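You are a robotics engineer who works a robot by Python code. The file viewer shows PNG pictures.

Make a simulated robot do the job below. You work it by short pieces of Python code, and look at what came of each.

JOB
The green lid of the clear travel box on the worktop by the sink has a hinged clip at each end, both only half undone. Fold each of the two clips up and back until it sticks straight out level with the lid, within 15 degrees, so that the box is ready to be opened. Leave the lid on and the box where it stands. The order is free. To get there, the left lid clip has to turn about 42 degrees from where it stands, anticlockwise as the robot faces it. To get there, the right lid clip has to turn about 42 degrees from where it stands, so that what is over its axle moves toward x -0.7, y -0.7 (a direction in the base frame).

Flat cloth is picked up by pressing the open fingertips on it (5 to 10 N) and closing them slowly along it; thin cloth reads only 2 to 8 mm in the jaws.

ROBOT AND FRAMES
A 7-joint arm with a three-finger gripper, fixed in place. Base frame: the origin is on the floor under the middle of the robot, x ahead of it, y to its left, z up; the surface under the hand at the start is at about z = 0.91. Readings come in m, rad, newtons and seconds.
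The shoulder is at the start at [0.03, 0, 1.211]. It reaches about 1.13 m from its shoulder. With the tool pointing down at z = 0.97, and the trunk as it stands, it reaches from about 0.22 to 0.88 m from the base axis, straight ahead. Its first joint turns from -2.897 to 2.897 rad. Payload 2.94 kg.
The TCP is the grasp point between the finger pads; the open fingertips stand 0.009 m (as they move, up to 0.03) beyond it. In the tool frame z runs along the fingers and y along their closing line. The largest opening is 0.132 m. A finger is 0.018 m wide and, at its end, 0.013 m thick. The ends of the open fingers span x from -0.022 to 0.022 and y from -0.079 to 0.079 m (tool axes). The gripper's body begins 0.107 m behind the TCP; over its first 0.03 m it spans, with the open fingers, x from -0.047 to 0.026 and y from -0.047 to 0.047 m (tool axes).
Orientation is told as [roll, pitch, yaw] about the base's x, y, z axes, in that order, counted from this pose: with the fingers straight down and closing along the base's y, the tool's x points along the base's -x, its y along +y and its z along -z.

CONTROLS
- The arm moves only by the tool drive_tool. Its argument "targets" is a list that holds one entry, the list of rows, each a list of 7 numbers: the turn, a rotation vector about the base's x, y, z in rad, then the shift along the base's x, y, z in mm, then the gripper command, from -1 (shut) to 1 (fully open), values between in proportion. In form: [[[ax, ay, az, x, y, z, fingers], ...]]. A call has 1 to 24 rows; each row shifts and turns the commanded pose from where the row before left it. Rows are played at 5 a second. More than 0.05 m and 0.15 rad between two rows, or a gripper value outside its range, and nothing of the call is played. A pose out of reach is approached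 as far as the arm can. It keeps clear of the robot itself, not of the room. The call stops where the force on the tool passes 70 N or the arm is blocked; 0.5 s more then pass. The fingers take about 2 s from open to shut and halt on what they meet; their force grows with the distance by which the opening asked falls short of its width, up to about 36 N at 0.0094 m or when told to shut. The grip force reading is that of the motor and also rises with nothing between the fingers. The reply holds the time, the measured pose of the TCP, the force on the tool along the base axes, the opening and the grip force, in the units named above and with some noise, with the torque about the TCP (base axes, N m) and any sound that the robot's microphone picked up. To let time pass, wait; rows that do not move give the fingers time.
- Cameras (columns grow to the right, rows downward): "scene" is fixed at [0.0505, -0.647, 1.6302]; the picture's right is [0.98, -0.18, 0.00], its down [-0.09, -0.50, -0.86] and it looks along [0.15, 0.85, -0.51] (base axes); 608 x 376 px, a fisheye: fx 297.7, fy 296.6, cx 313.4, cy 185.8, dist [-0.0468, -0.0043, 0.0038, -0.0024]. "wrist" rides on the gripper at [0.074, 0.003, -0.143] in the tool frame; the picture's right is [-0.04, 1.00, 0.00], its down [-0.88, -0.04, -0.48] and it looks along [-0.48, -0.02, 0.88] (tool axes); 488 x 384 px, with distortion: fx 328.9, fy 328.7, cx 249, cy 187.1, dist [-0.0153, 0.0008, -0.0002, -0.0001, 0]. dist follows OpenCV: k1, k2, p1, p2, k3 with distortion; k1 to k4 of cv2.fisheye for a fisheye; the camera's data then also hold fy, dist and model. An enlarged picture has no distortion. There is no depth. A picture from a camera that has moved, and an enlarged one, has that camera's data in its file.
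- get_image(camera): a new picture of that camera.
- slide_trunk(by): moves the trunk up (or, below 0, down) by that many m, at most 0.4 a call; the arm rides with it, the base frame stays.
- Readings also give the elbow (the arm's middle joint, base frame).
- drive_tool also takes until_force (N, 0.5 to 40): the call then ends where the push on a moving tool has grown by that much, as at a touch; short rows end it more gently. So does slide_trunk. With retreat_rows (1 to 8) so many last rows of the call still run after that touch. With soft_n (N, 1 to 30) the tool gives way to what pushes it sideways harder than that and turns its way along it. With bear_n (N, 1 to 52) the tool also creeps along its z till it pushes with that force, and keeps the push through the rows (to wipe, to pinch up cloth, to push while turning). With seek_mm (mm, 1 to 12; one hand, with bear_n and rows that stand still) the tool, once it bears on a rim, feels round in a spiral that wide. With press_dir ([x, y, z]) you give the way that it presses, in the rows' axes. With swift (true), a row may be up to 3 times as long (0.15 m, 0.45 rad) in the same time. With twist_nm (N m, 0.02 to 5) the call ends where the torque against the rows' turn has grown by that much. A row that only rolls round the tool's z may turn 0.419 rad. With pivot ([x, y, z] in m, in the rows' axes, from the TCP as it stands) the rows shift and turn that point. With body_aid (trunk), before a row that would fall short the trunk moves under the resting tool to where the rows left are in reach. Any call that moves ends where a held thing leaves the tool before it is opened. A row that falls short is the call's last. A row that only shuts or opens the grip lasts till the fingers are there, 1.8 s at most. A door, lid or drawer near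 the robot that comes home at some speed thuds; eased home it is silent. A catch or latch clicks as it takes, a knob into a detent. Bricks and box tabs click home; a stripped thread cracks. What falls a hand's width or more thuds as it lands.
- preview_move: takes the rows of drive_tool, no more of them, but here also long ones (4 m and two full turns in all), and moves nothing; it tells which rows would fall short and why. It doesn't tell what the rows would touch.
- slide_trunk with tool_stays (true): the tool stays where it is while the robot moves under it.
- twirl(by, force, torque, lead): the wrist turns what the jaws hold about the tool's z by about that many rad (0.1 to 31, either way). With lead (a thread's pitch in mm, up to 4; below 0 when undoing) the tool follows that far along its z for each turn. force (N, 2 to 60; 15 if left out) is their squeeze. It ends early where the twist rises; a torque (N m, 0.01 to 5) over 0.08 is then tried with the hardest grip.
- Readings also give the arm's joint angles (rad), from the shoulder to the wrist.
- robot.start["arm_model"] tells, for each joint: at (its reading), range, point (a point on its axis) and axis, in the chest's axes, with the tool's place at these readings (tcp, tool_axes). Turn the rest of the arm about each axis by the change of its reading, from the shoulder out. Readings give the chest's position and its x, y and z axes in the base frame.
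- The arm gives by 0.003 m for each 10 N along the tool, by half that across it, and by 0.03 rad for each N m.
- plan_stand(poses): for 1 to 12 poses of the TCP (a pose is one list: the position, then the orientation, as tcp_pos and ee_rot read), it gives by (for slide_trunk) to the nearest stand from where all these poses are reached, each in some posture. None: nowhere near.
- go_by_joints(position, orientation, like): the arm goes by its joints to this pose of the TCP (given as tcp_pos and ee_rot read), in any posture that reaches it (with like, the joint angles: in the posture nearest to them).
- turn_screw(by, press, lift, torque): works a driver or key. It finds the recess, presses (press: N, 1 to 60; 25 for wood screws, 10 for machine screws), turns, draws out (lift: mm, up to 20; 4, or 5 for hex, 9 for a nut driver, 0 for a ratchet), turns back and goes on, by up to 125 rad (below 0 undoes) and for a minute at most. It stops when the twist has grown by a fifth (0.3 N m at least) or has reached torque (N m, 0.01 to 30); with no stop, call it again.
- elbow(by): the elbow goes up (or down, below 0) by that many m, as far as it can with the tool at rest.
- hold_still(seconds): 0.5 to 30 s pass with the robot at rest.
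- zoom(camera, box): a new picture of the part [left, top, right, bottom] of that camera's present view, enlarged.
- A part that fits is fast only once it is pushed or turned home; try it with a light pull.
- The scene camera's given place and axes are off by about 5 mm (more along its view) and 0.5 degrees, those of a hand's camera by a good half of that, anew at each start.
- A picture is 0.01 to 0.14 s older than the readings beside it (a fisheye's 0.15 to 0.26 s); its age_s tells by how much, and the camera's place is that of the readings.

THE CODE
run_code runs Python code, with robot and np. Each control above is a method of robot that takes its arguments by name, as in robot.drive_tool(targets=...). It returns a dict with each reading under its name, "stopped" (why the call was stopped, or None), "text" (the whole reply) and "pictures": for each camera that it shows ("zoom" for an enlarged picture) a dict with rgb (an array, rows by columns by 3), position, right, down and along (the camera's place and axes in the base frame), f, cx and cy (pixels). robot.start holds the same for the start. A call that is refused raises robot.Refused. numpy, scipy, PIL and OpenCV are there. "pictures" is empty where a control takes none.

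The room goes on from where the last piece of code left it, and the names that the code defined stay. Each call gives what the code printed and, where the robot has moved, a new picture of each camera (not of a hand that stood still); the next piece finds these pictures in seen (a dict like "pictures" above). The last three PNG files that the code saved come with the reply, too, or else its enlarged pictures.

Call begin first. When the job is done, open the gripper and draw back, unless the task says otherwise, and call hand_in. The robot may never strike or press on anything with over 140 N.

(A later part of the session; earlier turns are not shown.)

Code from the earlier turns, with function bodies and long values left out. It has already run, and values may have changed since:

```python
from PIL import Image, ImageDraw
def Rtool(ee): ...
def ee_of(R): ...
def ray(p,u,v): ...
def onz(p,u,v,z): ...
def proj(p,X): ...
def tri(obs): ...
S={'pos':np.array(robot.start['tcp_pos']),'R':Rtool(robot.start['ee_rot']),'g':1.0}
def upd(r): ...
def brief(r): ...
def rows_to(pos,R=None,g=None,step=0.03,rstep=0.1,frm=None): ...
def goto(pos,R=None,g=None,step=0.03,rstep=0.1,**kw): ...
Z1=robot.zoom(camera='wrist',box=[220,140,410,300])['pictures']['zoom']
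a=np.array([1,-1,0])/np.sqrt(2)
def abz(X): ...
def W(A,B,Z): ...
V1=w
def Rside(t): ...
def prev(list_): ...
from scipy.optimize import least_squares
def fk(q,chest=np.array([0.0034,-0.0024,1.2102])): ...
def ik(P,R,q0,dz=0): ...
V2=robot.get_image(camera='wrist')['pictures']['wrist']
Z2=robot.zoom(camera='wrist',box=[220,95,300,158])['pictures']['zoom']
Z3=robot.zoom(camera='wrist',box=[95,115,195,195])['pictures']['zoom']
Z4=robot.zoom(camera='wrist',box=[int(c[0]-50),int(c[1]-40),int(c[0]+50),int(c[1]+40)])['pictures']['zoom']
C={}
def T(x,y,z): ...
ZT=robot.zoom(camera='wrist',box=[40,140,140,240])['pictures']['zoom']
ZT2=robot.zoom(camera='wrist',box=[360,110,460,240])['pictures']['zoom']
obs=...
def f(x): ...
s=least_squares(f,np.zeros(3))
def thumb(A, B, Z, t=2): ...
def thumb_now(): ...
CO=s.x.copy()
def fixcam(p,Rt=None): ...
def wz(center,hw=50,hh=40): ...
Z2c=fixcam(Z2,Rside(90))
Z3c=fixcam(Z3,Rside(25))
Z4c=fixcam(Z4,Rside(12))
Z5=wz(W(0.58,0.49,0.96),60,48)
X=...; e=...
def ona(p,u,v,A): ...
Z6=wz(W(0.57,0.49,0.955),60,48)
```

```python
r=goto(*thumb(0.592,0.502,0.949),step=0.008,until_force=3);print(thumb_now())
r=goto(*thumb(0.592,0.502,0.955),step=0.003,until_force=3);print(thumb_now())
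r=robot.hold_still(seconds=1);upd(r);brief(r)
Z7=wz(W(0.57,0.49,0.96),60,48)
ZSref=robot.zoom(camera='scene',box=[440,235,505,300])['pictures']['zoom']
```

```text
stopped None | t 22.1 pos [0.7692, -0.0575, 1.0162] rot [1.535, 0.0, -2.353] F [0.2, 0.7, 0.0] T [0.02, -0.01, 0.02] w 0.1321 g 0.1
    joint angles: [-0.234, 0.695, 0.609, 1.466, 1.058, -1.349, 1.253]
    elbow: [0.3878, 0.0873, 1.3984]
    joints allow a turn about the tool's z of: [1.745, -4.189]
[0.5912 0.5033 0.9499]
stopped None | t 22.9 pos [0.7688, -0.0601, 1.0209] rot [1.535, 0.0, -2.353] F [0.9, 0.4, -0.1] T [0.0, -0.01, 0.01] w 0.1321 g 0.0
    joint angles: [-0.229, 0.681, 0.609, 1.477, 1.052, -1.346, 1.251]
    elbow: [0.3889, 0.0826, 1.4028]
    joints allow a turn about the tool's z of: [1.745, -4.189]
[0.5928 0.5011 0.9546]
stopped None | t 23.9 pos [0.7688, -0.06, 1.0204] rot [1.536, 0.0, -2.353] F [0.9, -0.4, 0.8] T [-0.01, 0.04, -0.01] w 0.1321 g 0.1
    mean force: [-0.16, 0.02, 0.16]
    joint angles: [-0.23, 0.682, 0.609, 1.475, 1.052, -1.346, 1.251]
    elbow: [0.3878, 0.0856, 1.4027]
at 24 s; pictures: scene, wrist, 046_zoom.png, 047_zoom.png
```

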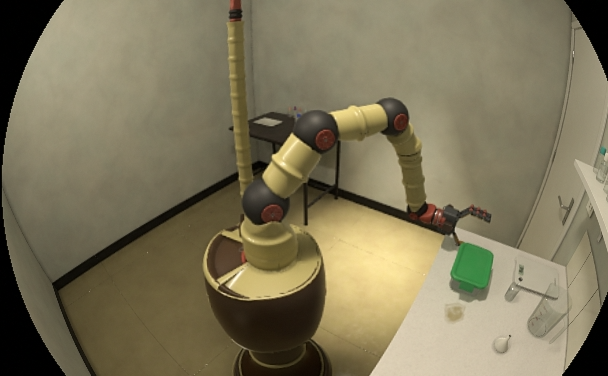

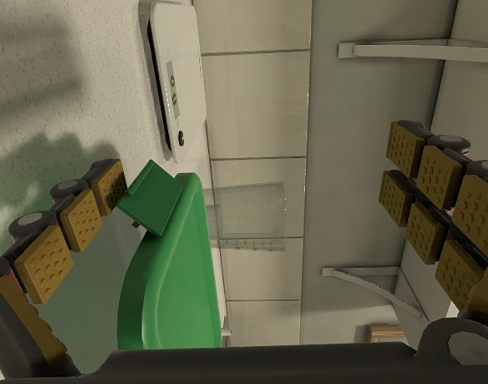

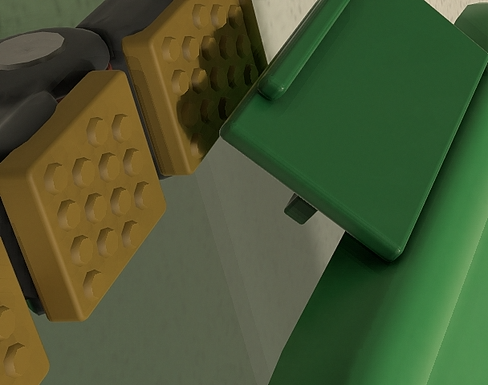

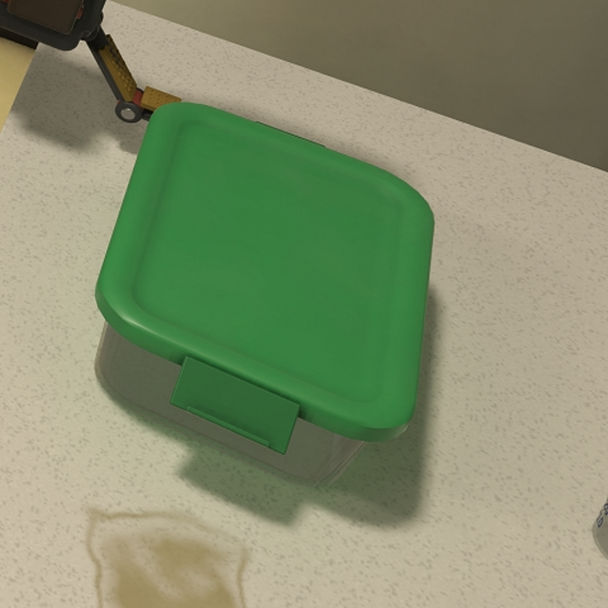

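```python
def ang(p,h,t,A=0.5647):
    H=ona(p,*h,A);Tt=ona(p,*t,A);d=Tt-H
    print('hinge',H,'tip',Tt,'len',round(np.linalg.norm(d),4),'angle',round(np.degrees(np.arctan2(d[2],abs(d[1]))),1))
ang(Z7,(400,255),(226,130))
print(abz(tri([(Z7,226,130),(Z6,265,149),(Z5,219,177),(Z2c,83,125)])[0]))
r=goto(*thumb(0.592,0.5015,0.958),step=0.002,until_force=3);print(thumb_now())
r=goto(*thumb(0.592,0.504,0.963),step=0.0015,until_force=3);print(thumb_now())
r=robot.hold_still(seconds=1);upd(r);brief(r)
Z8=wz(W(0.57,0.49,0.965),60,48)
ZS=robot.zoom(camera='scene',box=[440,235,505,300])['pictures']['zoom']
```

```text
hinge [0.5647 0.485  0.9786] tip [0.5647 0.5018 0.9626] len 0.0232 angle -43.6
[0.5648 0.4998 0.9609]
stopped None | t 24.7 pos [0.7685, -0.0576, 1.0263] rot [1.536, -0.002, -2.359] F [-0.6, 0.4, 0.4] T [0.01, 0.03, -0.03] w 0.1321 g 0.0
    joint angles: [-0.236, 0.675, 0.604, 1.477, 1.068, -1.346, 1.239]
    elbow: [0.3845, 0.0845, 1.409]
    joints allow a turn about the tool's z of: [1.745, -4.189]
[0.5908 0.5025 0.96  ]
stopped None | t 25.8 pos [0.7702, -0.0591, 1.0294] rot [1.537, -0.001, -2.361] F [-0.7, 0.7, 1.2] T [-0.01, -0.02, -0.03] w 0.1321 g 0.0
    joint angles: [-0.232, 0.672, 0.604, 1.478, 1.066, -1.342, 1.236]
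    elbow: [0.3855, 0.0828, 1.4097]
    joints allow a turn about the tool's z of: [1.745, -4.189]
[0.5932 0.5027 0.9631]
stopped None | t 26.9 pos [0.7704, -0.0587, 1.0295] rot [1.537, -0.001, -2.361] F [0.0, 0.0, -1.3] T [0.02, -0.02, -0.02] w 0.1321 g 0.1
    mean force: [0.1, 0.18, 0.2]
    joint angles: [-0.232, 0.672, 0.602, 1.477, 1.066, -1.342, 1.234]
    elbow: [0.3855, 0.0828, 1.4097]
at 27 s; pictures: scene, wrist, 053_zoom.png, 054_zoom.png
```

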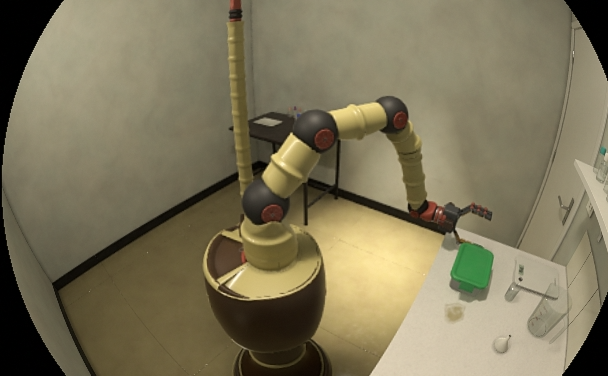

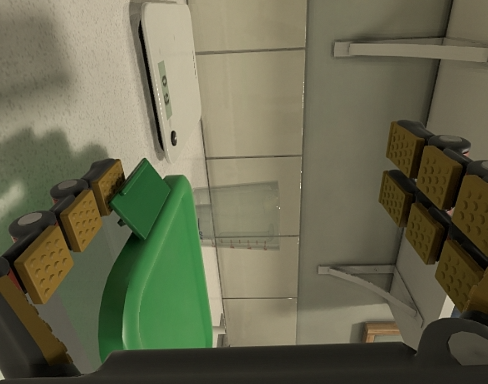

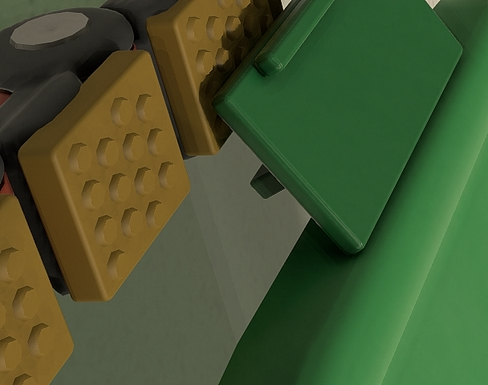

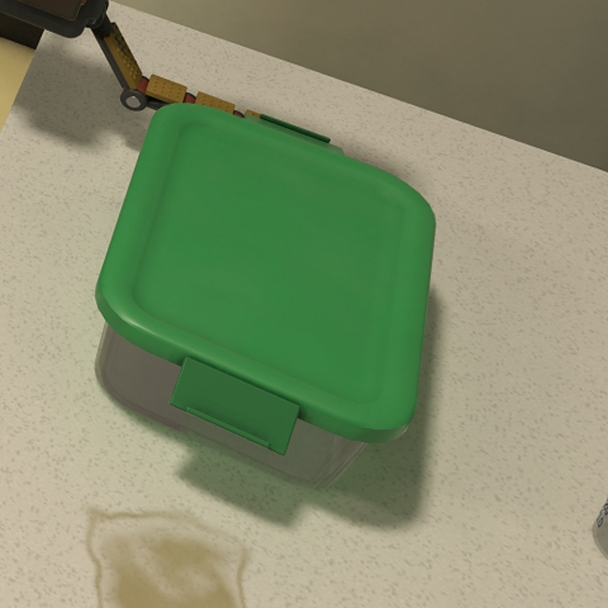

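```python
ang(Z8,(358,247),(222,100))
def onpad(p,u,v):
    o,d=ray(p,u,v);n=S['R'][:,1];X=o+d*((T(0,-0.066,0)-o)@n)/(d@n)
    return S['R'].T@(X-S['pos']),abz(X)
print('tip',onpad(Z8,213,106));print('pad corners',onpad(Z8,213,153),onpad(Z8,190,190),onpad(Z8,108,298),onpad(Z8,52,155))
def gm(im):
    im=im.astype(float);return (im[...,1]>im[...,0]*1.35)&(im[...,1]>im[...,2]*1.2)
def cmp(p1,p2,name='cmp.png'):
    m1,m2=gm(p1['rgb']),gm(p2['rgb'])
    out=(p2['rgb']*0.6).astype(np.uint8);out[m1&~m2]=(255,0,0);out[m2&~m1]=(0,120,255)
    Image.fromarray(out).save(name)
cmp(ZSref,ZS)
```

```text
hinge [0.5647 0.4864 0.9793] tip [0.5647 0.5063 0.9684] len 0.0227 angle -28.8
tip (array([-0.0011, -0.066 , -0.0136]), array([0.5704, 0.5021, 0.964 ]))
pad corners (array([-0.0056, -0.066 , -0.0165]), array([0.5675, 0.4977, 0.9641])) (array([-0.0058, -0.066 , -0.0233]), array([0.5607, 0.4975, 0.9643])) (array([-0.0048, -0.066 , -0.0425]), array([0.5415, 0.4986, 0.965 ])) (array([ 0.0117, -0.066 , -0.043 ]), array([0.5411, 0.5151, 0.965 ]))
at 27 s; pictures: cmp.png
```

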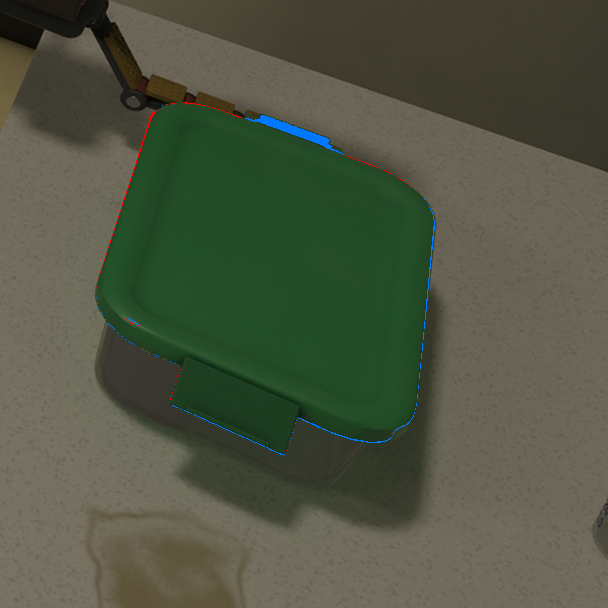

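```python
def rel(dA,dB,dZ,n,rv=(0,0,0),**kw):
    d=W(dA,dB,dZ)/n
    r=robot.drive_tool(targets=[[[*map(float,np.array(rv)/n),*map(float,d),S['g']] for _ in range(n)]],**kw);upd(r);brief(r);print('thumb',thumb_now());return r
rel(0,1.8,5,5,until_force=3)
rel(0,0.5,5,5,until_force=3)
r=robot.hold_still(seconds=1);upd(r);brief(r)
Z9=wz(W(0.57,0.495,0.972),60,48)
ZS=robot.zoom(camera='scene',box=[440,235,505,300])['pictures']['zoom']
```

```text
stopped None | t 28.2 pos [0.771, -0.0573, 1.0332] rot [1.537, -0.001, -2.361] F [0.1, -0.1, -0.8] T [0.05, -0.02, 0.02] w 0.1321 g 0.3
    joint angles: [-0.236, 0.663, 0.599, 1.48, 1.072, -1.339, 1.227]
    elbow: [0.386, 0.0876, 1.4121]
    joints allow a turn about the tool's z of: [1.92, -4.189]
thumb [0.5925 0.5046 0.9669]
stopped None | t 29.5 pos [0.7718, -0.0574, 1.0377] rot [1.537, -0.001, -2.361] F [-0.3, 0.4, 0.7] T [0.04, 0.0, 0.01] w 0.1321 g 0.0
    joint angles: [-0.236, 0.658, 0.597, 1.482, 1.072, -1.335, 1.222]
    elbow: [0.3821, 0.0857, 1.4172]
    joints allow a turn about the tool's z of: [1.92, -4.189]
thumb [0.5931 0.5051 0.9714]
stopped None | t 30.5 pos [0.772, -0.0572, 1.0379] rot [1.537, -0.001, -2.361] F [-0.6, -0.1, 0.6] T [-0.01, 0.0, 0.01] w 0.1321 g 0.4
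    mean force: [-0.03, -0.23, -0.04]
    joint angles: [-0.236, 0.658, 0.597, 1.482, 1.073, -1.335, 1.22]
    elbow: [0.3821, 0.0857, 1.4172]
at 31 s; pictures: scene, wrist, 060_zoom.png, 061_zoom.png
```

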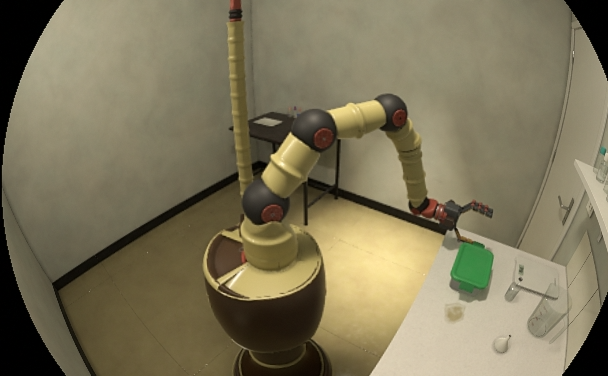

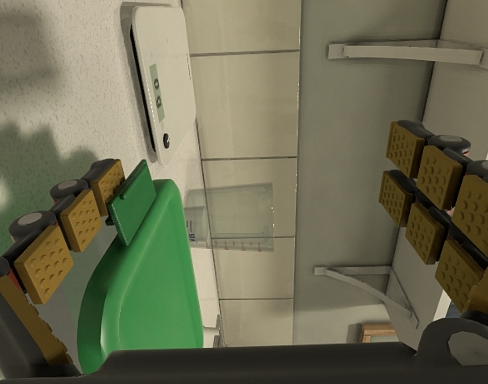

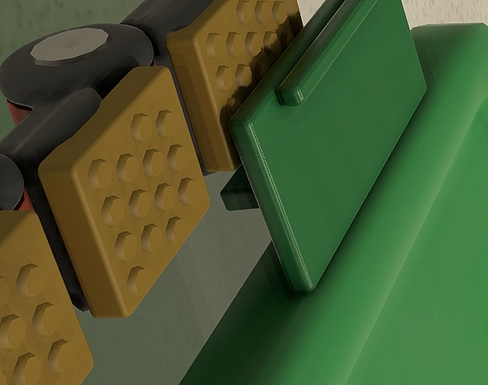

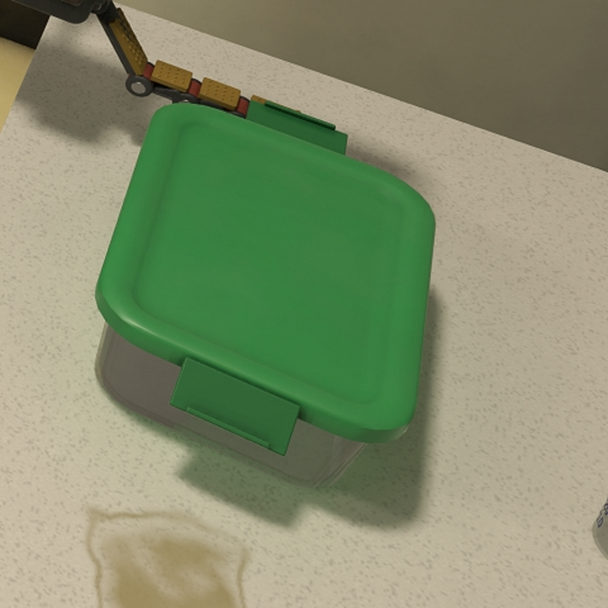

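```python
ang(Z9,(311,287),(243,122),0.568)
print(onpad(Z9,231,124),onpad(Z9,232,170))
```

```text
hinge [0.568  0.483  0.9778] tip [0.568  0.5061 0.9753] len 0.0232 angle -6.1
(array([-0.0011, -0.066 , -0.0136]), array([0.5705, 0.5044, 0.9724])) (array([-0.0056, -0.066 , -0.0162]), array([0.5679, 0.4999, 0.9725]))
at 31 s; pictures: none, as the robot has not moved
```

```python
rel(0,0,2.5,3,until_force=3)
r=robot.hold_still(seconds=0.6);upd(r);brief(r);print(thumb_now())
Z10=wz(W(0.57,0.495,0.974),60,48)
rel(0,1,-4,3)
rel(0,9,-8,4)
r=robot.hold_still(seconds=2);upd(r)
Z11=wz(W(0.57,0.495,0.974),60,48)
ZS=robot.zoom(camera='scene',box=[440,235,505,300])['pictures']['zoom']
```

```text
stopped None | t 31.3 pos [0.7712, -0.0577, 1.0413] rot [1.537, -0.001, -2.361] F [0.5, 0.0, -0.3] T [0.0, 0.02, 0.0] w 0.1321 g 0.2
    joint angles: [-0.236, 0.649, 0.599, 1.489, 1.072, -1.335, 1.22]
    elbow: [0.3805, 0.0865, 1.4187]
    joints allow a turn about the tool's z of: [1.92, -4.189]
thumb [0.5929 0.5044 0.975 ]
stopped None | t 32.0 pos [0.7714, -0.0578, 1.0411] rot [1.537, -0.001, -2.361] F [0.5, 0.0, 0.1] T [-0.01, 0.01, -0.02] w 0.1321 g 0.1
    mean force: [0.19, 0.06, 0.03]
    joint angles: [-0.236, 0.651, 0.599, 1.487, 1.073, -1.335, 1.22]
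    elbow: [0.3805, 0.0865, 1.4187]
[0.5931 0.5045 0.9748]
stopped None | t 32.8 pos [0.7725, -0.0573, 1.0359] rot [1.537, -0.001, -2.361] F [-1.0, 0.2, 0.5] T [0.02, 0.01, 0.0] w 0.1321 g 0.1
    joint angles: [-0.236, 0.66, 0.599, 1.48, 1.073, -1.337, 1.222]
    elbow: [0.3847, 0.085, 1.4135]
    joints allow a turn about the tool's z of: [1.92, -4.189]
thumb [0.5935 0.5056 0.9696]
stopped None | t 34.0 pos [0.7783, -0.05, 1.0276] rot [1.537, -0.001, -2.361] F [-0.1, -0.3, -0.5] T [0.02, -0.01, 0.04] w 0.1321 g 0.0
    joint angles: [-0.243, 0.691, 0.593, 1.449, 1.082, -1.337, 1.215]
    elbow: [0.3884, 0.091, 1.4043]
    joints allow a turn about the tool's z of: [1.92, -4.189]
thumb [0.5925 0.5149 0.9613]
at 36 s; pictures: scene, wrist, 066_zoom.png, 071_zoom.png, 072_zoom.png
```

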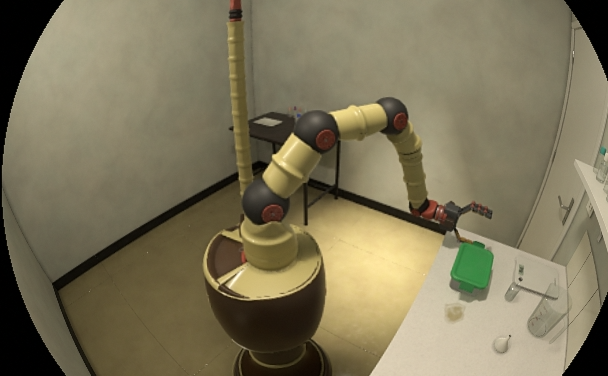

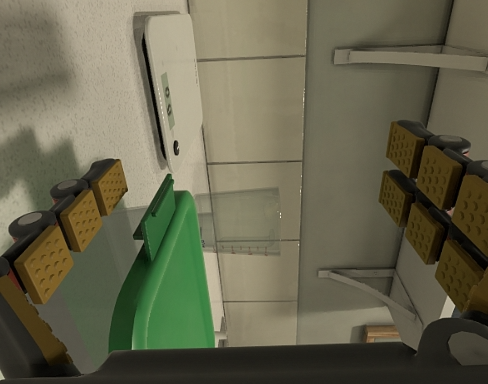

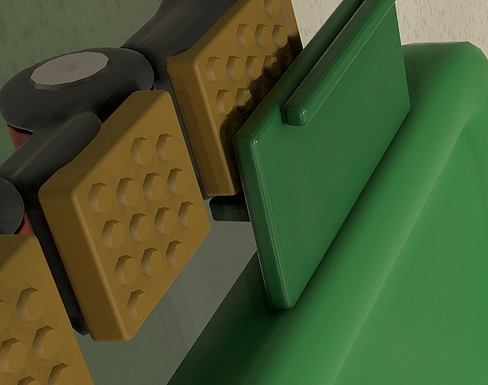

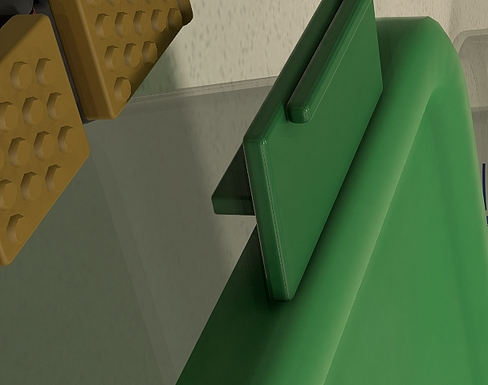

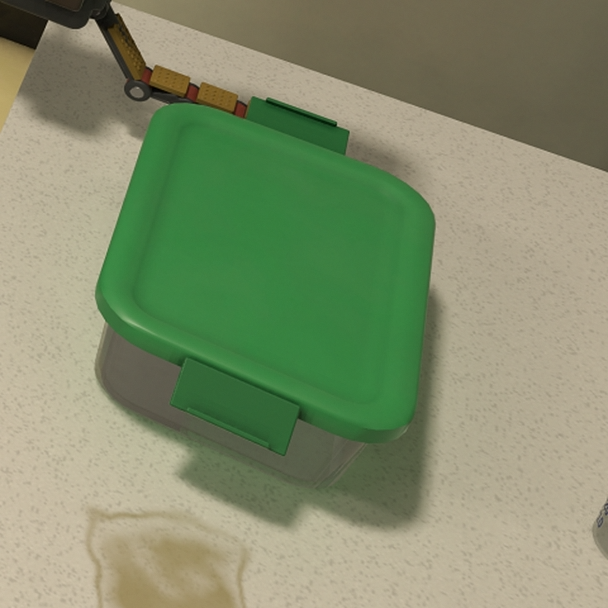

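```python
ang(Z10,(290,305),(250,140),0.568)
ang(Z11,(289,297),(260,142),0.568)
rel(-95,0,0,6)
rel(0,0,70,4)
prev([thumb(0.50,0.26,1.03),thumb(0.50,0.26,0.949),thumb(0.592,0.26,0.949),thumb(0.592,0.255,0.975)])
Z12=wz(W(0.59,0.495,0.974),50,40)
```

```text
hinge [0.568  0.4804 0.9766] tip [0.568  0.5034 0.9774] len 0.0231 angle 2.0
hinge [0.568  0.4812 0.9772] tip [0.568  0.5038 0.978 ] len 0.0226 angle 2.2
stopped None | t 37.7 pos [0.7129, 0.0128, 1.0294] rot [1.543, 0.001, -2.358] F [0.1, 0.1, 0.2] T [0.0, 0.02, 0.0] w 0.1321 g 0.0
    joint angles: [-0.391, 0.616, 0.648, 1.548, 1.204, -1.422, 1.272]
    elbow: [0.3571, 0.1342, 1.4218]
    joints allow a turn about the tool's z of: [1.745, -4.363]
thumb [0.5022 0.5132 0.9632]
stopped None | t 39.0 pos [0.7125, 0.0163, 1.0991] rot [1.543, 0.001, -2.358] F [0.2, 0.2, 0.3] T [0.0, -0.01, 0.06] w 0.1321 g 0.0
    joint angles: [-0.394, 0.485, 0.616, 1.62, 1.223, -1.391, 1.183]
    elbow: [0.3298, 0.1216, 1.47]
    joints allow a turn about the tool's z of: [1.92, -4.189]
thumb [0.4995 0.5154 1.0329]
every row is in reach
at 39 s; pictures: scene, wrist, 078_zoom.png
```

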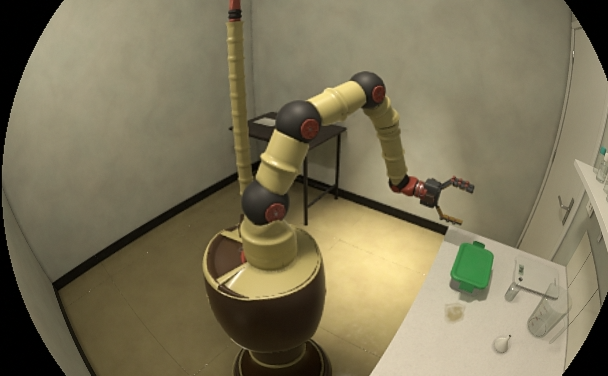

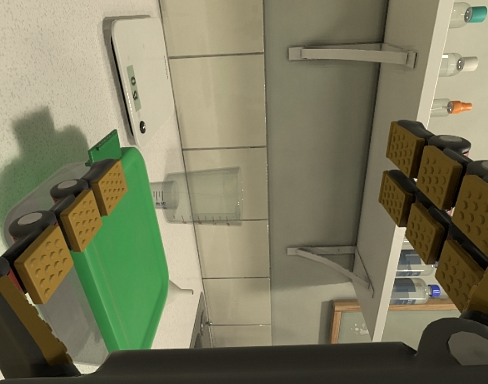

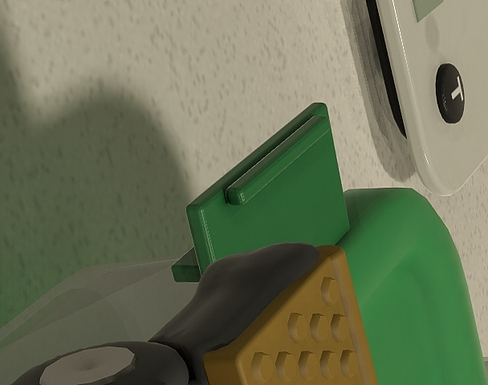

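```python
r=goto(*thumb(0.50,0.235,1.03),step=0.025);print(thumb_now())
N1=wz(W(0.59,0.272,0.968),50,40)
r=goto(*thumb(0.50,0.235,0.985),step=0.015,until_force=5);print(thumb_now())
N2=wz(W(0.59,0.272,0.968),50,40)
```

```text
stopped None | t 41.8 pos [0.5142, -0.1812, 1.0967] rot [1.53, 0.006, -2.35] F [0.3, -0.1, -0.3] T [-0.02, -0.03, -0.03] w 0.1321 g 0.0
    joint angles: [-0.021, 0.129, 0.871, 2.121, 0.801, -1.517, 1.562]
    elbow: [0.2657, 0.0034, 1.518]
    joints allow a turn about the tool's z of: [1.571, -4.538]
[0.498  0.2359 1.0304]
stopped None | t 44.1 pos [0.515, -0.1853, 1.0498] rot [1.536, 0.0, -2.359] F [-0.2, 0.5, -0.4] T [0.0, -0.07, -0.02] w 0.1321 g 0.2
    joint angles: [-0.012, 0.258, 0.937, 2.021, 0.799, -1.588, 1.625]
    elbow: [0.31, 0.0035, 1.476]
    joints allow a turn about the tool's z of: [1.571, -4.712]
[0.5019 0.2331 0.9835]
at 44 s; pictures: scene, wrist, 082_zoom.png, 085_zoom.png
```

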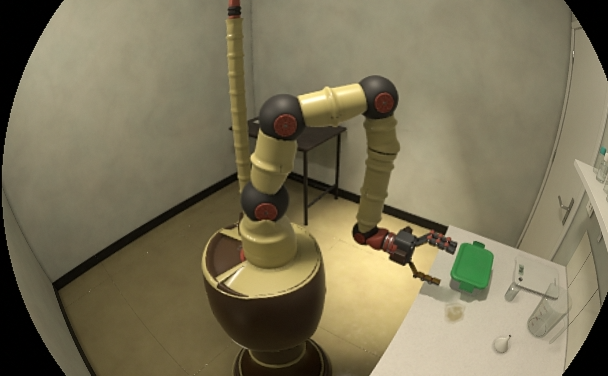

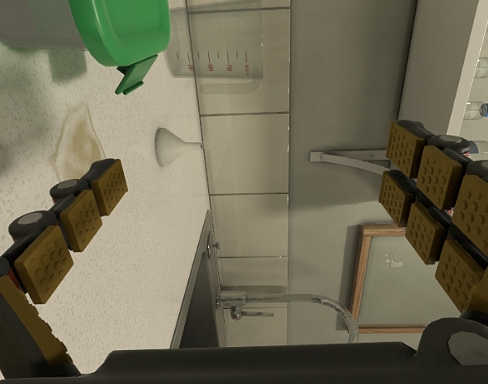

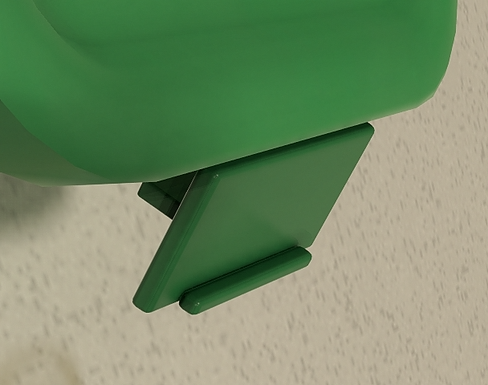

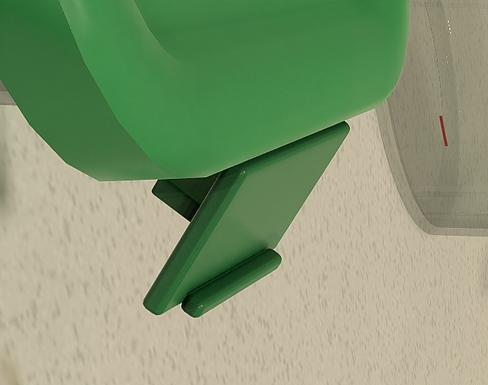

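```python
Z1c=fixcam(Z1,Rtool([0,0,0]))
for n,p1,p2,p0 in [('hf',(217,176),(243,173),(136,81)),('hb',(373,127),(348,125),(73,143)),('tf',(150,310),(160,313),(108,46))]:
    X,e=tri([(N1,*p1),(N2,*p2)]);X2,e2=tri([(N1,*p1),(N2,*p2),(Z1c,*p0)]);print(n,abz(X),e,abz(X2),e2)
for A in (0.565,0.569):
    ang(N1,(217,176),(150,310),A);ang(N2,(243,173),(160,313),A)
r=goto(*thumb(0.50,0.256,0.949),step=0.01,until_force=5);print(thumb_now())
N3=wz(W(0.58,0.272,0.962),60,48)
```

```text
hf [0.5713 0.2775 0.975 ] [0.1, 0.1] [0.5675 0.2783 0.9769] [0.5, 0.5, 0.6]
hb [0.6205 0.2777 0.9751] [0.2, 0.2] [0.6141 0.2787 0.9777] [0.6, 0.7, 0.7]
tf [0.571  0.2598 0.9597] [0.0, 0.0] [0.568  0.2606 0.9613] [0.3, 0.4, 0.3]
hinge [0.565  0.2782 0.9786] tip [0.565  0.261  0.9635] len 0.0229 angle -41.3
hinge [0.565  0.2784 0.9773] tip [0.565  0.2611 0.9623] len 0.0229 angle -40.9
hinge [0.569  0.2777 0.9763] tip [0.569  0.2602 0.9609] len 0.0233 angle -41.3
hinge [0.569  0.2779 0.9758] tip [0.569  0.2603 0.9605] len 0.0233 angle -40.9
stopped None | t 46.1 pos [0.5281, -0.1662, 1.0164] rot [1.536, -0.002, -2.359] F [0.5, 0.9, -0.1] T [-0.01, 0.0, 0.01] w 0.1321 g 0.1
    joint angles: [-0.075, 0.349, 0.963, 1.923, 0.862, -1.599, 1.644]
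    elbow: [0.3319, 0.0228, 1.4456]
    joints allow a turn about the tool's z of: [1.396, -4.712]
[0.4976 0.2558 0.9501]
at 46 s; pictures: scene, wrist, 089_zoom.png
```

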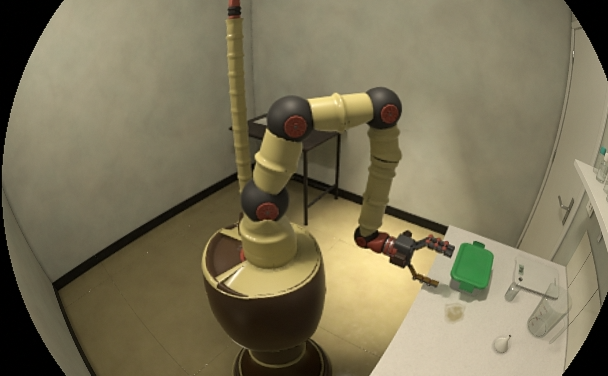

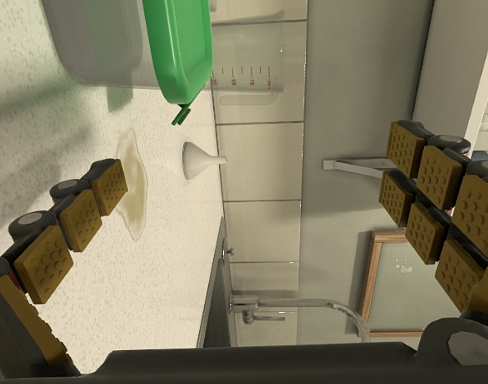

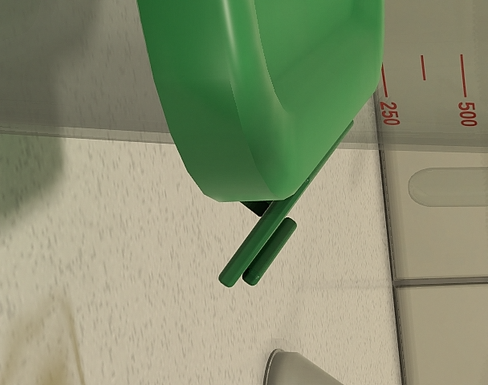

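```python
ZSref2=robot.zoom(camera='scene',box=[440,235,505,300])['pictures']['zoom']
rel(55,0,-1,7,until_force=3)
tn=thumb_now()
rel((0.594-tn[0])*1000,(0.256-tn[1])*1000,0,5,until_force=3)
rel(0,0,5,3,until_force=3)
r=robot.hold_still(seconds=0.6);upd(r);brief(r);print(thumb_now())
N4=wz(W(0.57,0.268,0.962),60,48)
ZS=robot.zoom(camera='scene',box=[445,265,485,305])['pictures']['zoom']
```

```text
stopped None | t 49.0 pos [0.5664, -0.2085, 1.0151] rot [1.534, 0.0, -2.359] F [0.5, 0.3, 0.3] T [-0.01, -0.04, 0.01] w 0.1321 g 0.1
    joint angles: [0.054, 0.386, 0.927, 1.848, 0.731, -1.552, 1.587]
    elbow: [0.3413, -0.0162, 1.4405]
    joints allow a turn about the tool's z of: [1.396, -4.538]
thumb [0.5545 0.2531 0.9488]
stopped None | t 51.7 pos [0.5988, -0.2315, 1.0141] rot [1.534, 0.0, -2.359] F [0.0, 0.4, 0.1] T [0.05, 0.01, -0.01] w 0.1321 g 0.1
    joint angles: [0.113, 0.419, 0.895, 1.784, 0.674, -1.503, 1.546]
    elbow: [0.3467, -0.0363, 1.4357]
    joints allow a turn about the tool's z of: [1.571, -4.538]
thumb [0.5937 0.2597 0.9478]
stopped None | t 52.6 pos [0.5978, -0.2309, 1.0207] rot [1.534, 0.0, -2.359] F [-0.1, -0.1, -0.2] T [-0.03, -0.01, -0.01] w 0.1321 g 0.0
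    joint angles: [0.112, 0.405, 0.894, 1.794, 0.677, -1.497, 1.543]
    elbow: [0.3428, -0.0343, 1.4407]
    joints allow a turn about the tool's z of: [1.571, -4.538]
thumb [0.5925 0.2594 0.9544]
stopped None | t 53.2 pos [0.599, -0.232, 1.0211] rot [1.534, 0.0, -2.359] F [-0.8, 0.7, -0.3] T [0.02, -0.01, -0.03] w 0.1321 g 0.0
    mean force: [0.25, -0.09, -0.3]
    joint angles: [0.113, 0.403, 0.894, 1.794, 0.675, -1.497, 1.541]
    elbow: [0.3431, -0.0377, 1.4405]
[0.5942 0.2595 0.9548]
at 53 s; pictures: scene, wrist, 091_zoom.png, 097_zoom.png, 098_zoom.png
```

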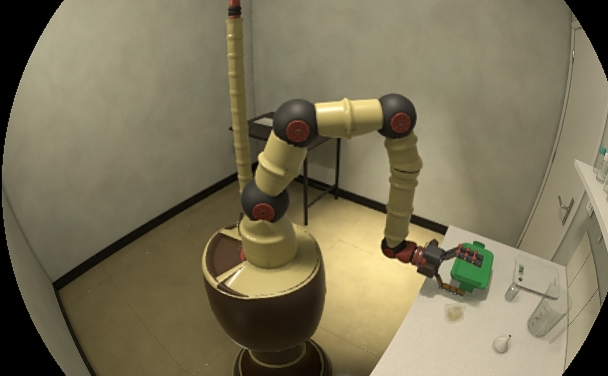

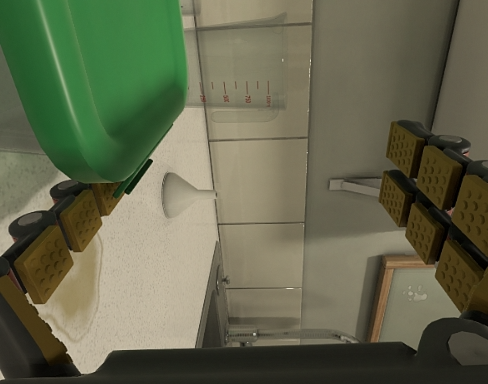

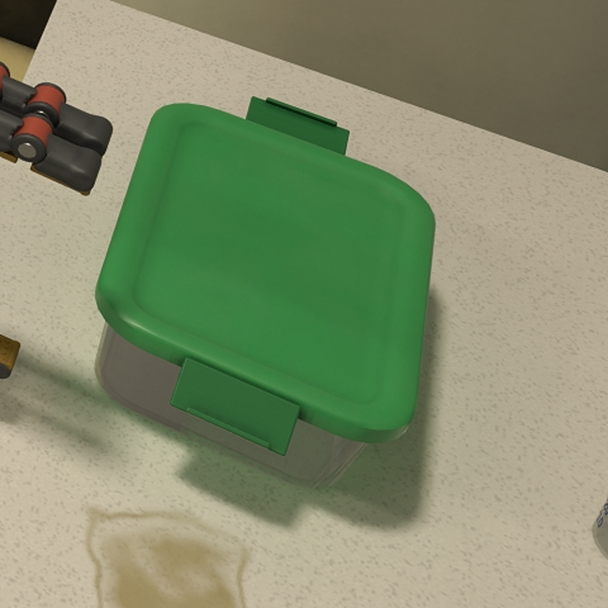

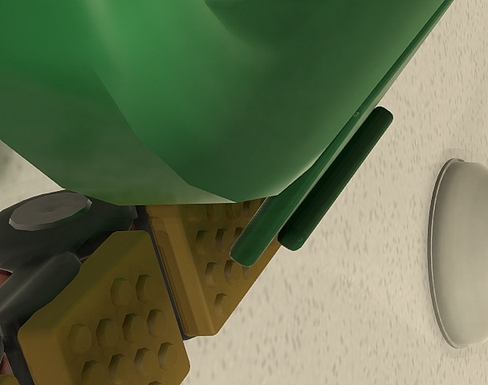

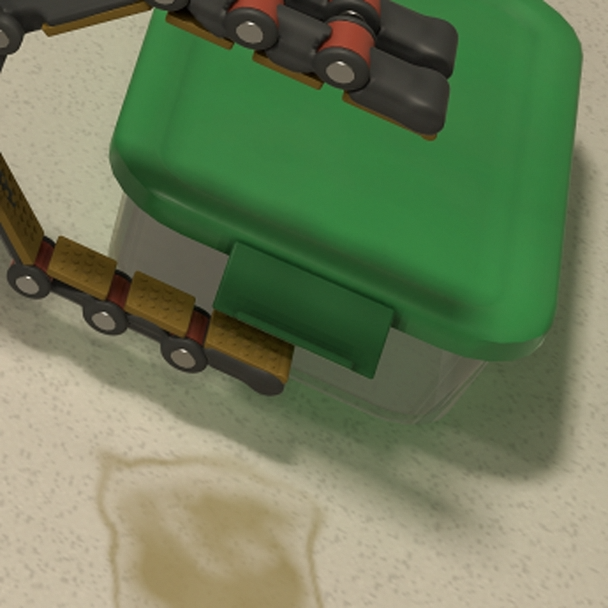

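```python
print(ona(N4,231,256,0.568))
rel(0,-3,2,3,until_force=3)
rel(0,-4,9,8,until_force=3)
r=robot.hold_still(seconds=0.6);upd(r);brief(r);print(thumb_now())
N5=wz(W(0.57,0.265,0.968),60,48)
ZS=robot.zoom(camera='scene',box=[440,235,505,300])['pictures']['zoom']
```

```text
[0.568  0.2616 0.9594]
stopped None | t 54.3 pos [0.5971, -0.2341, 1.0247] rot [1.534, 0.0, -2.359] F [0.3, 0.0, -0.1] T [0.0, 0.01, 0.0] w 0.1321 g 0.1
    joint angles: [0.119, 0.396, 0.892, 1.801, 0.668, -1.496, 1.541]
    elbow: [0.3408, -0.0343, 1.4449]
    joints allow a turn about the tool's z of: [1.571, -4.538]
thumb [0.5943 0.2567 0.9584]
stopped None | t 56.3 pos [0.5946, -0.2365, 1.031] rot [1.534, -0.002, -2.359] F [-0.5, -0.8, -0.7] T [0.06, 0.02, 0.02] w 0.1321 g 0.1
    joint angles: [0.126, 0.375, 0.89, 1.819, 0.661, -1.491, 1.538]
    elbow: [0.3353, -0.0377, 1.4526]
    joints allow a turn about the tool's z of: [1.571, -4.538]
thumb [0.5942 0.2531 0.9647]
stopped None | t 56.9 pos [0.5949, -0.2362, 1.0315] rot [1.534, 0.0, -2.359] F [0.0, 0.3, -0.6] T [-0.02, -0.02, 0.0] w 0.1321 g 0.4
    mean force: [-0.32, -0.27, 0.12]
    joint angles: [0.126, 0.374, 0.89, 1.819, 0.663, -1.491, 1.536]
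    elbow: [0.3346, -0.0379, 1.4525]
[0.5942 0.2536 0.9652]
at 57 s; pictures: scene, wrist, 104_zoom.png, 105_zoom.png
```

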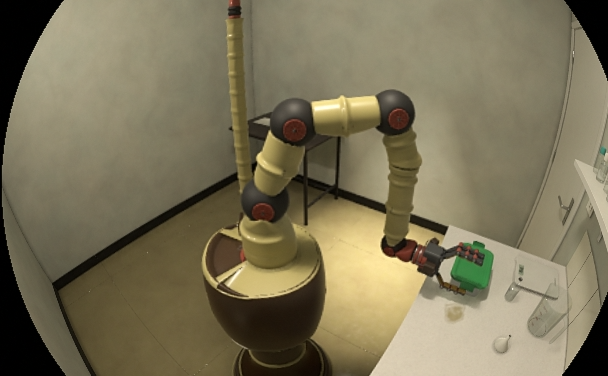

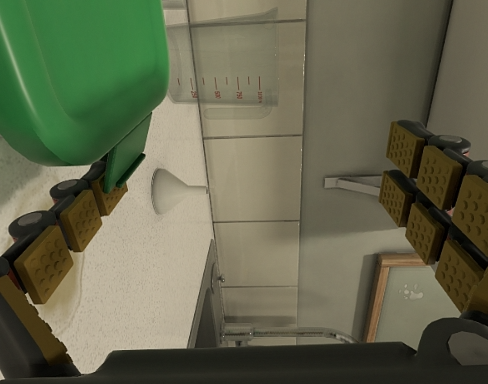

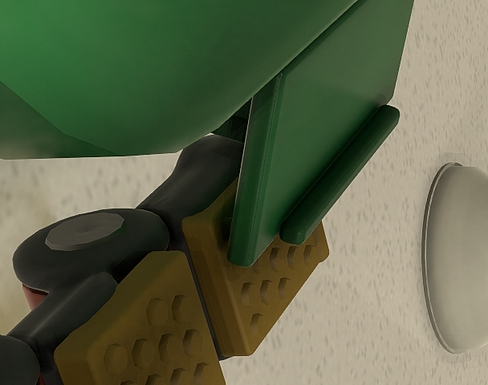

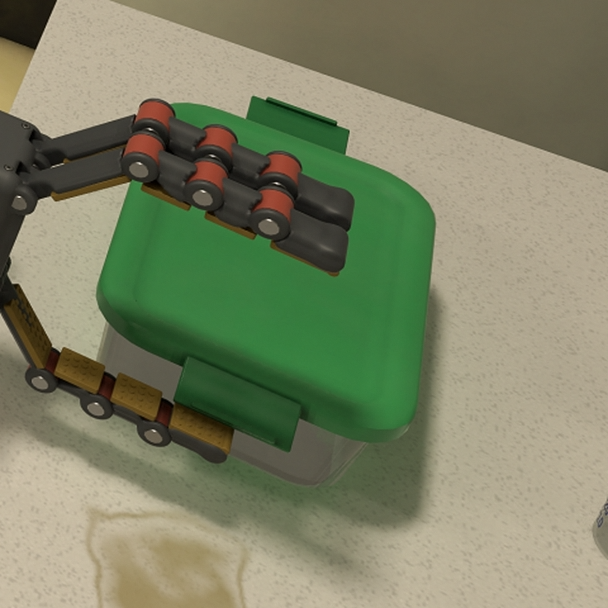

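```python
ang(N5,(281,76),(251,263),0.568);print(onpad(N5,229,261))
rel(0,-2.5,4.5,4,until_force=3)
rel(0,-0.7,4,4,until_force=3)
r=robot.hold_still(seconds=0.6);upd(r);brief(r);print(thumb_now())
N6=wz(W(0.57,0.265,0.974),60,48)
ZS=robot.zoom(camera='scene',box=[440,235,505,300])['pictures']['zoom']
```

```text
hinge [0.568  0.2789 0.9757] tip [0.568  0.2577 0.9673] len 0.0228 angle -21.6
(array([ 0.0056, -0.066 , -0.0196]), array([0.5657, 0.2593, 0.9663]))
stopped None | t 58.1 pos [0.5924, -0.2387, 1.037] rot [1.534, 0.0, -2.359] F [0.5, -0.3, 0.1] T [0.02, 0.02, 0.0] w 0.1321 g 0.0
    joint angles: [0.133, 0.36, 0.888, 1.831, 0.656, -1.487, 1.534]
    elbow: [0.3306, -0.0399, 1.4575]
    joints allow a turn about the tool's z of: [1.571, -4.538]
thumb [0.5942 0.2501 0.9707]
stopped None | t 59.5 pos [0.5914, -0.2388, 1.0406] rot [1.534, 0.0, -2.359] F [-0.7, -0.1, 0.0] T [-0.03, -0.01, -0.01] w 0.1321 g 0.4
    joint angles: [0.136, 0.349, 0.885, 1.838, 0.654, -1.482, 1.531]
    elbow: [0.3276, -0.0436, 1.4602]
    joints allow a turn about the tool's z of: [1.571, -4.538]
thumb [0.5936 0.2493 0.9743]
stopped None | t 60.1 pos [0.5916, -0.2384, 1.0408] rot [1.534, 0.0, -2.359] F [0.9, -0.1, -0.6] T [0.0, -0.03, 0.01] w 0.1321 g 0.3
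    mean force: [-0.16, -0.25, 0.11]
    joint angles: [0.134, 0.349, 0.885, 1.838, 0.654, -1.482, 1.531]
    elbow: [0.3283, -0.0412, 1.4646]
[0.5935 0.2497 0.9745]
at 60 s; pictures: scene, wrist, 111_zoom.png, 112_zoom.png
```

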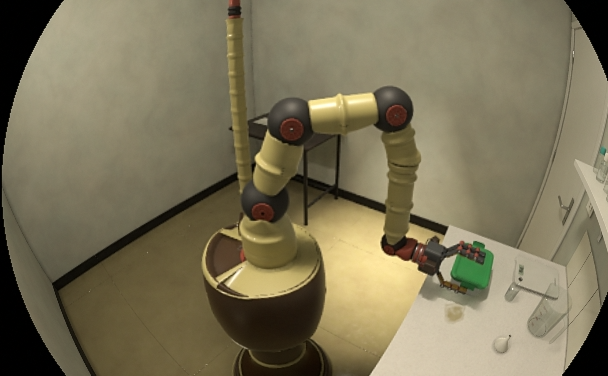

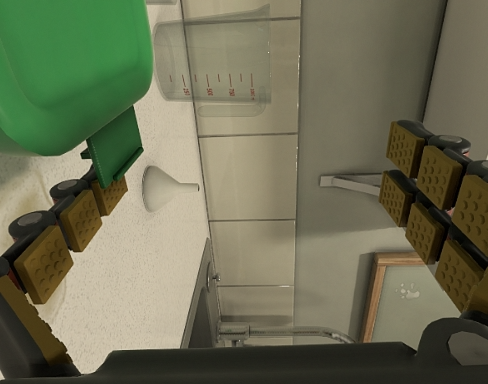

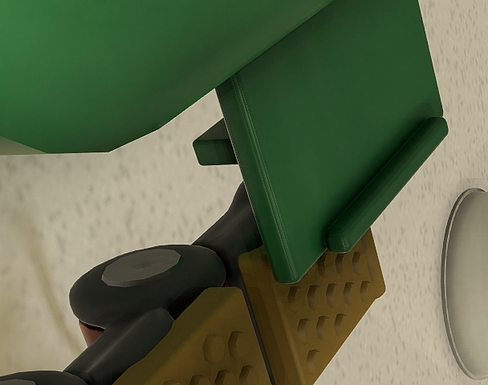

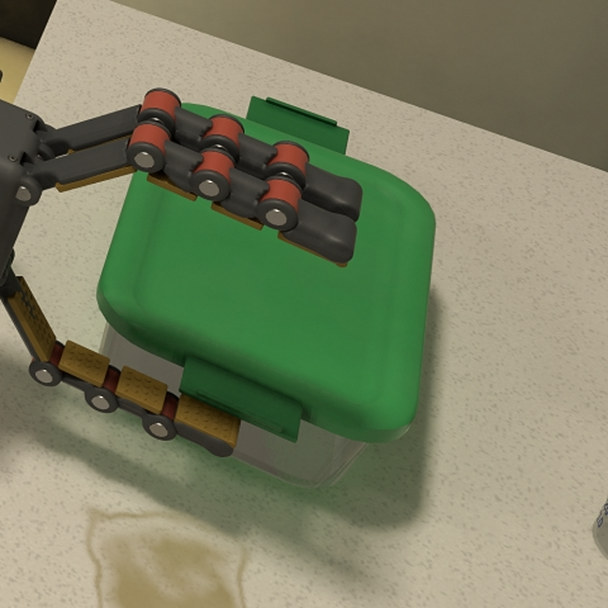

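```python
ang(N6,(234,78),(296,278),0.568)
rel(0,-1,-4,3)
rel(0,-14,-8,4)
rel(-110,0,0,6)
rel(0,-30,0,3)
r=robot.hold_still(seconds=3);upd(r)
N7=wz(W(0.58,0.27,0.974),50,40)
ZS=robot.zoom(camera='scene',box=[440,235,505,300])['pictures']['zoom']
cmp(ZSref,ZS)
Image.fromarray(N7['rgb']).save('n7.png');Image.fromarray(ZS['rgb']).save('zs.png')
```

```text
hinge [0.568  0.2787 0.9772] tip [0.568  0.2563 0.9777] len 0.0224 angle 1.2
stopped None | t 61.1 pos [0.5899, -0.2405, 1.0363] rot [1.534, 0.0, -2.359] F [-0.9, -0.6, 0.3] T [0.0, 0.02, -0.01] w 0.1321 g 0.1
    joint angles: [0.138, 0.358, 0.89, 1.833, 0.651, -1.489, 1.536]
    elbow: [0.3306, -0.0448, 1.4618]
    joints allow a turn about the tool's z of: [1.571, -4.538]
thumb [0.5937 0.247  0.97  ]
stopped None | t 62.5 pos [0.5806, -0.2524, 1.0278] rot [1.534, 0.0, -2.359] F [-0.2, -0.5, 0.1] T [-0.04, 0.02, -0.03] w 0.1321 g 0.1
    joint angles: [0.168, 0.367, 0.908, 1.833, 0.62, -1.508, 1.553]
    elbow: [0.3316, -0.0516, 1.4514]
    joints allow a turn about the tool's z of: [1.571, -4.538]
thumb [0.5956 0.2321 0.9615]
stopped None | t 64.3 pos [0.5015, -0.1728, 1.028] rot [1.534, 0.0, -2.359] F [0.4, -1.3, 0.2] T [0.02, -0.04, 0.01] w 0.1321 g 0.1
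    joint angles: [-0.056, 0.3, 1.005, 1.969, 0.843, -1.623, 1.672]
    elbow: [0.3231, 0.015, 1.4563]
    joints allow a turn about the tool's z of: [1.396, -4.712]
thumb [0.4834 0.2324 0.9617]
stopped None | t 65.3 pos [0.4817, -0.1935, 1.0278] rot [1.534, 0.0, -2.357] F [-0.3, 0.2, -0.5] T [0.02, 0.0, 0.0] w 0.1321 g 0.0
    joint angles: [0.017, 0.265, 1.038, 2.004, 0.771, -1.655, 1.688]
    elbow: [0.3154, -0.0035, 1.4516]
    joints allow a turn about the tool's z of: [1.396, -4.712]
thumb [0.484  0.2038 0.9615]
at 68 s; pictures: scene, wrist, cmp.png, n7.png, zs.png
```

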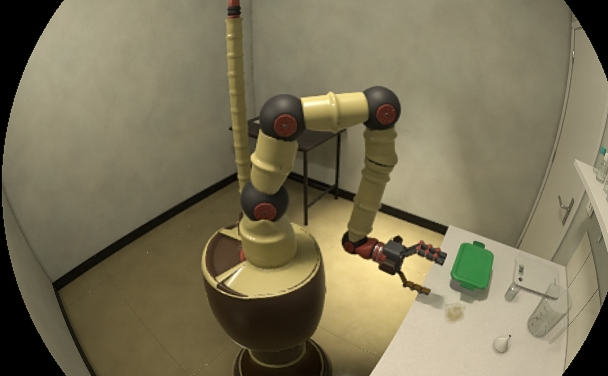

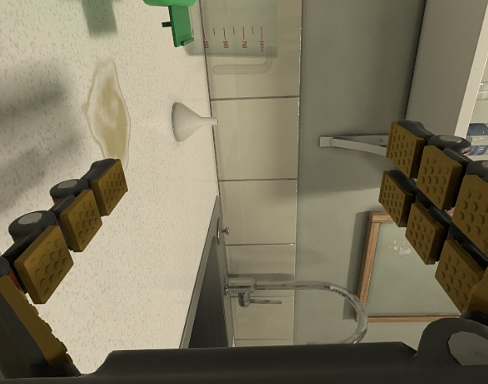

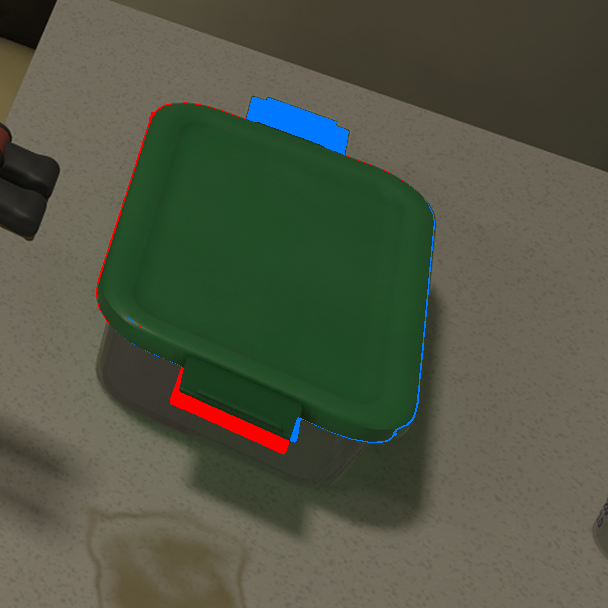

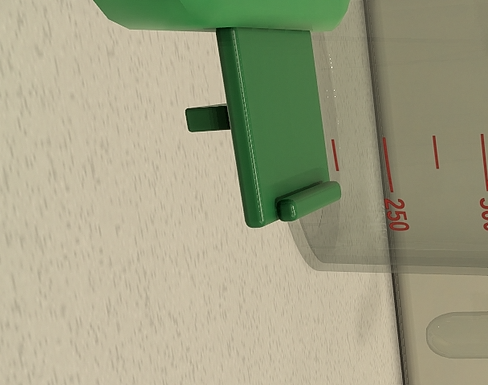

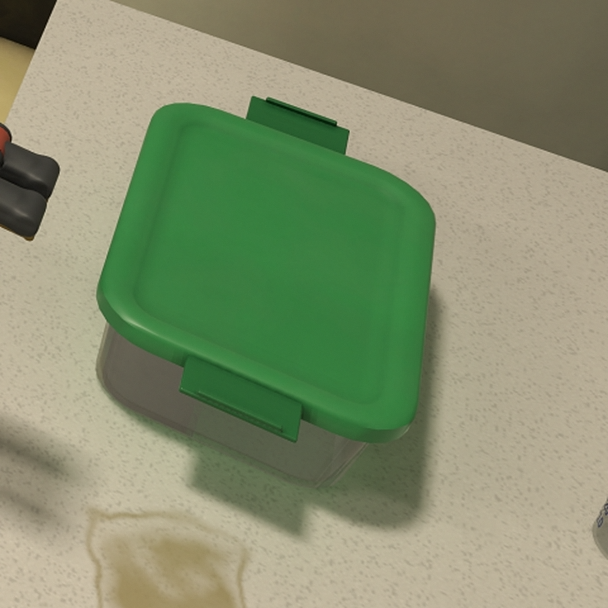

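```python
ang(N7,(233,30),(262,224),0.568)
rel(-30,0,80,5)
prev([(W(0.43,0.43,1.12),Rside(15))])
r=goto(W(0.43,0.43,1.12),Rside(15),step=0.025)
r=robot.hold_still(seconds=15);upd(r)
F1=wz(W(0.59,0.495,0.976),40,32)
F2=wz(W(0.59,0.267,0.976),40,32)
ZS3=robot.zoom(camera='scene',box=[440,235,505,300])['pictures']['zoom']
print('changed mask px',(gm(ZS['rgb'])!=gm(ZS3['rgb'])).sum())
```

```text
hinge [0.568  0.2786 0.9761] tip [0.568  0.2552 0.9764] len 0.0233 angle 0.9
stopped None | t 70.3 pos [0.46, -0.1723, 1.1091] rot [1.534, -0.002, -2.359] F [-0.3, -0.3, 0.1] T [0.01, 0.04, -0.03] w 0.1321 g 0.0
    joint angles: [-0.07, 0.017, 0.946, 2.213, 0.855, -1.56, 1.6]
    elbow: [0.2416, 0.0145, 1.5335]
    joints allow a turn about the tool's z of: [1.571, -4.712]
thumb [0.4537 0.2033 1.0428]
every row is in reach
stopped None | t 72.9 pos [0.6076, 0.0005, 1.1186] rot [1.317, -0.001, -2.359] F [-1.0, 0.5, -1.1] T [0.04, 0.02, 0.05] w 0.1321 g 0.1
    joint angles: [-0.435, 0.173, 0.677, 1.901, 1.344, -1.204, 1.18]
    elbow: [0.2444, 0.0996, 1.5518]
    joints allow a turn about the tool's z of: [1.92, -4.189]
changed mask px 68
at 88 s; pictures: scene, wrist, 128_zoom.png, 130_zoom.png, 131_zoom.png
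```

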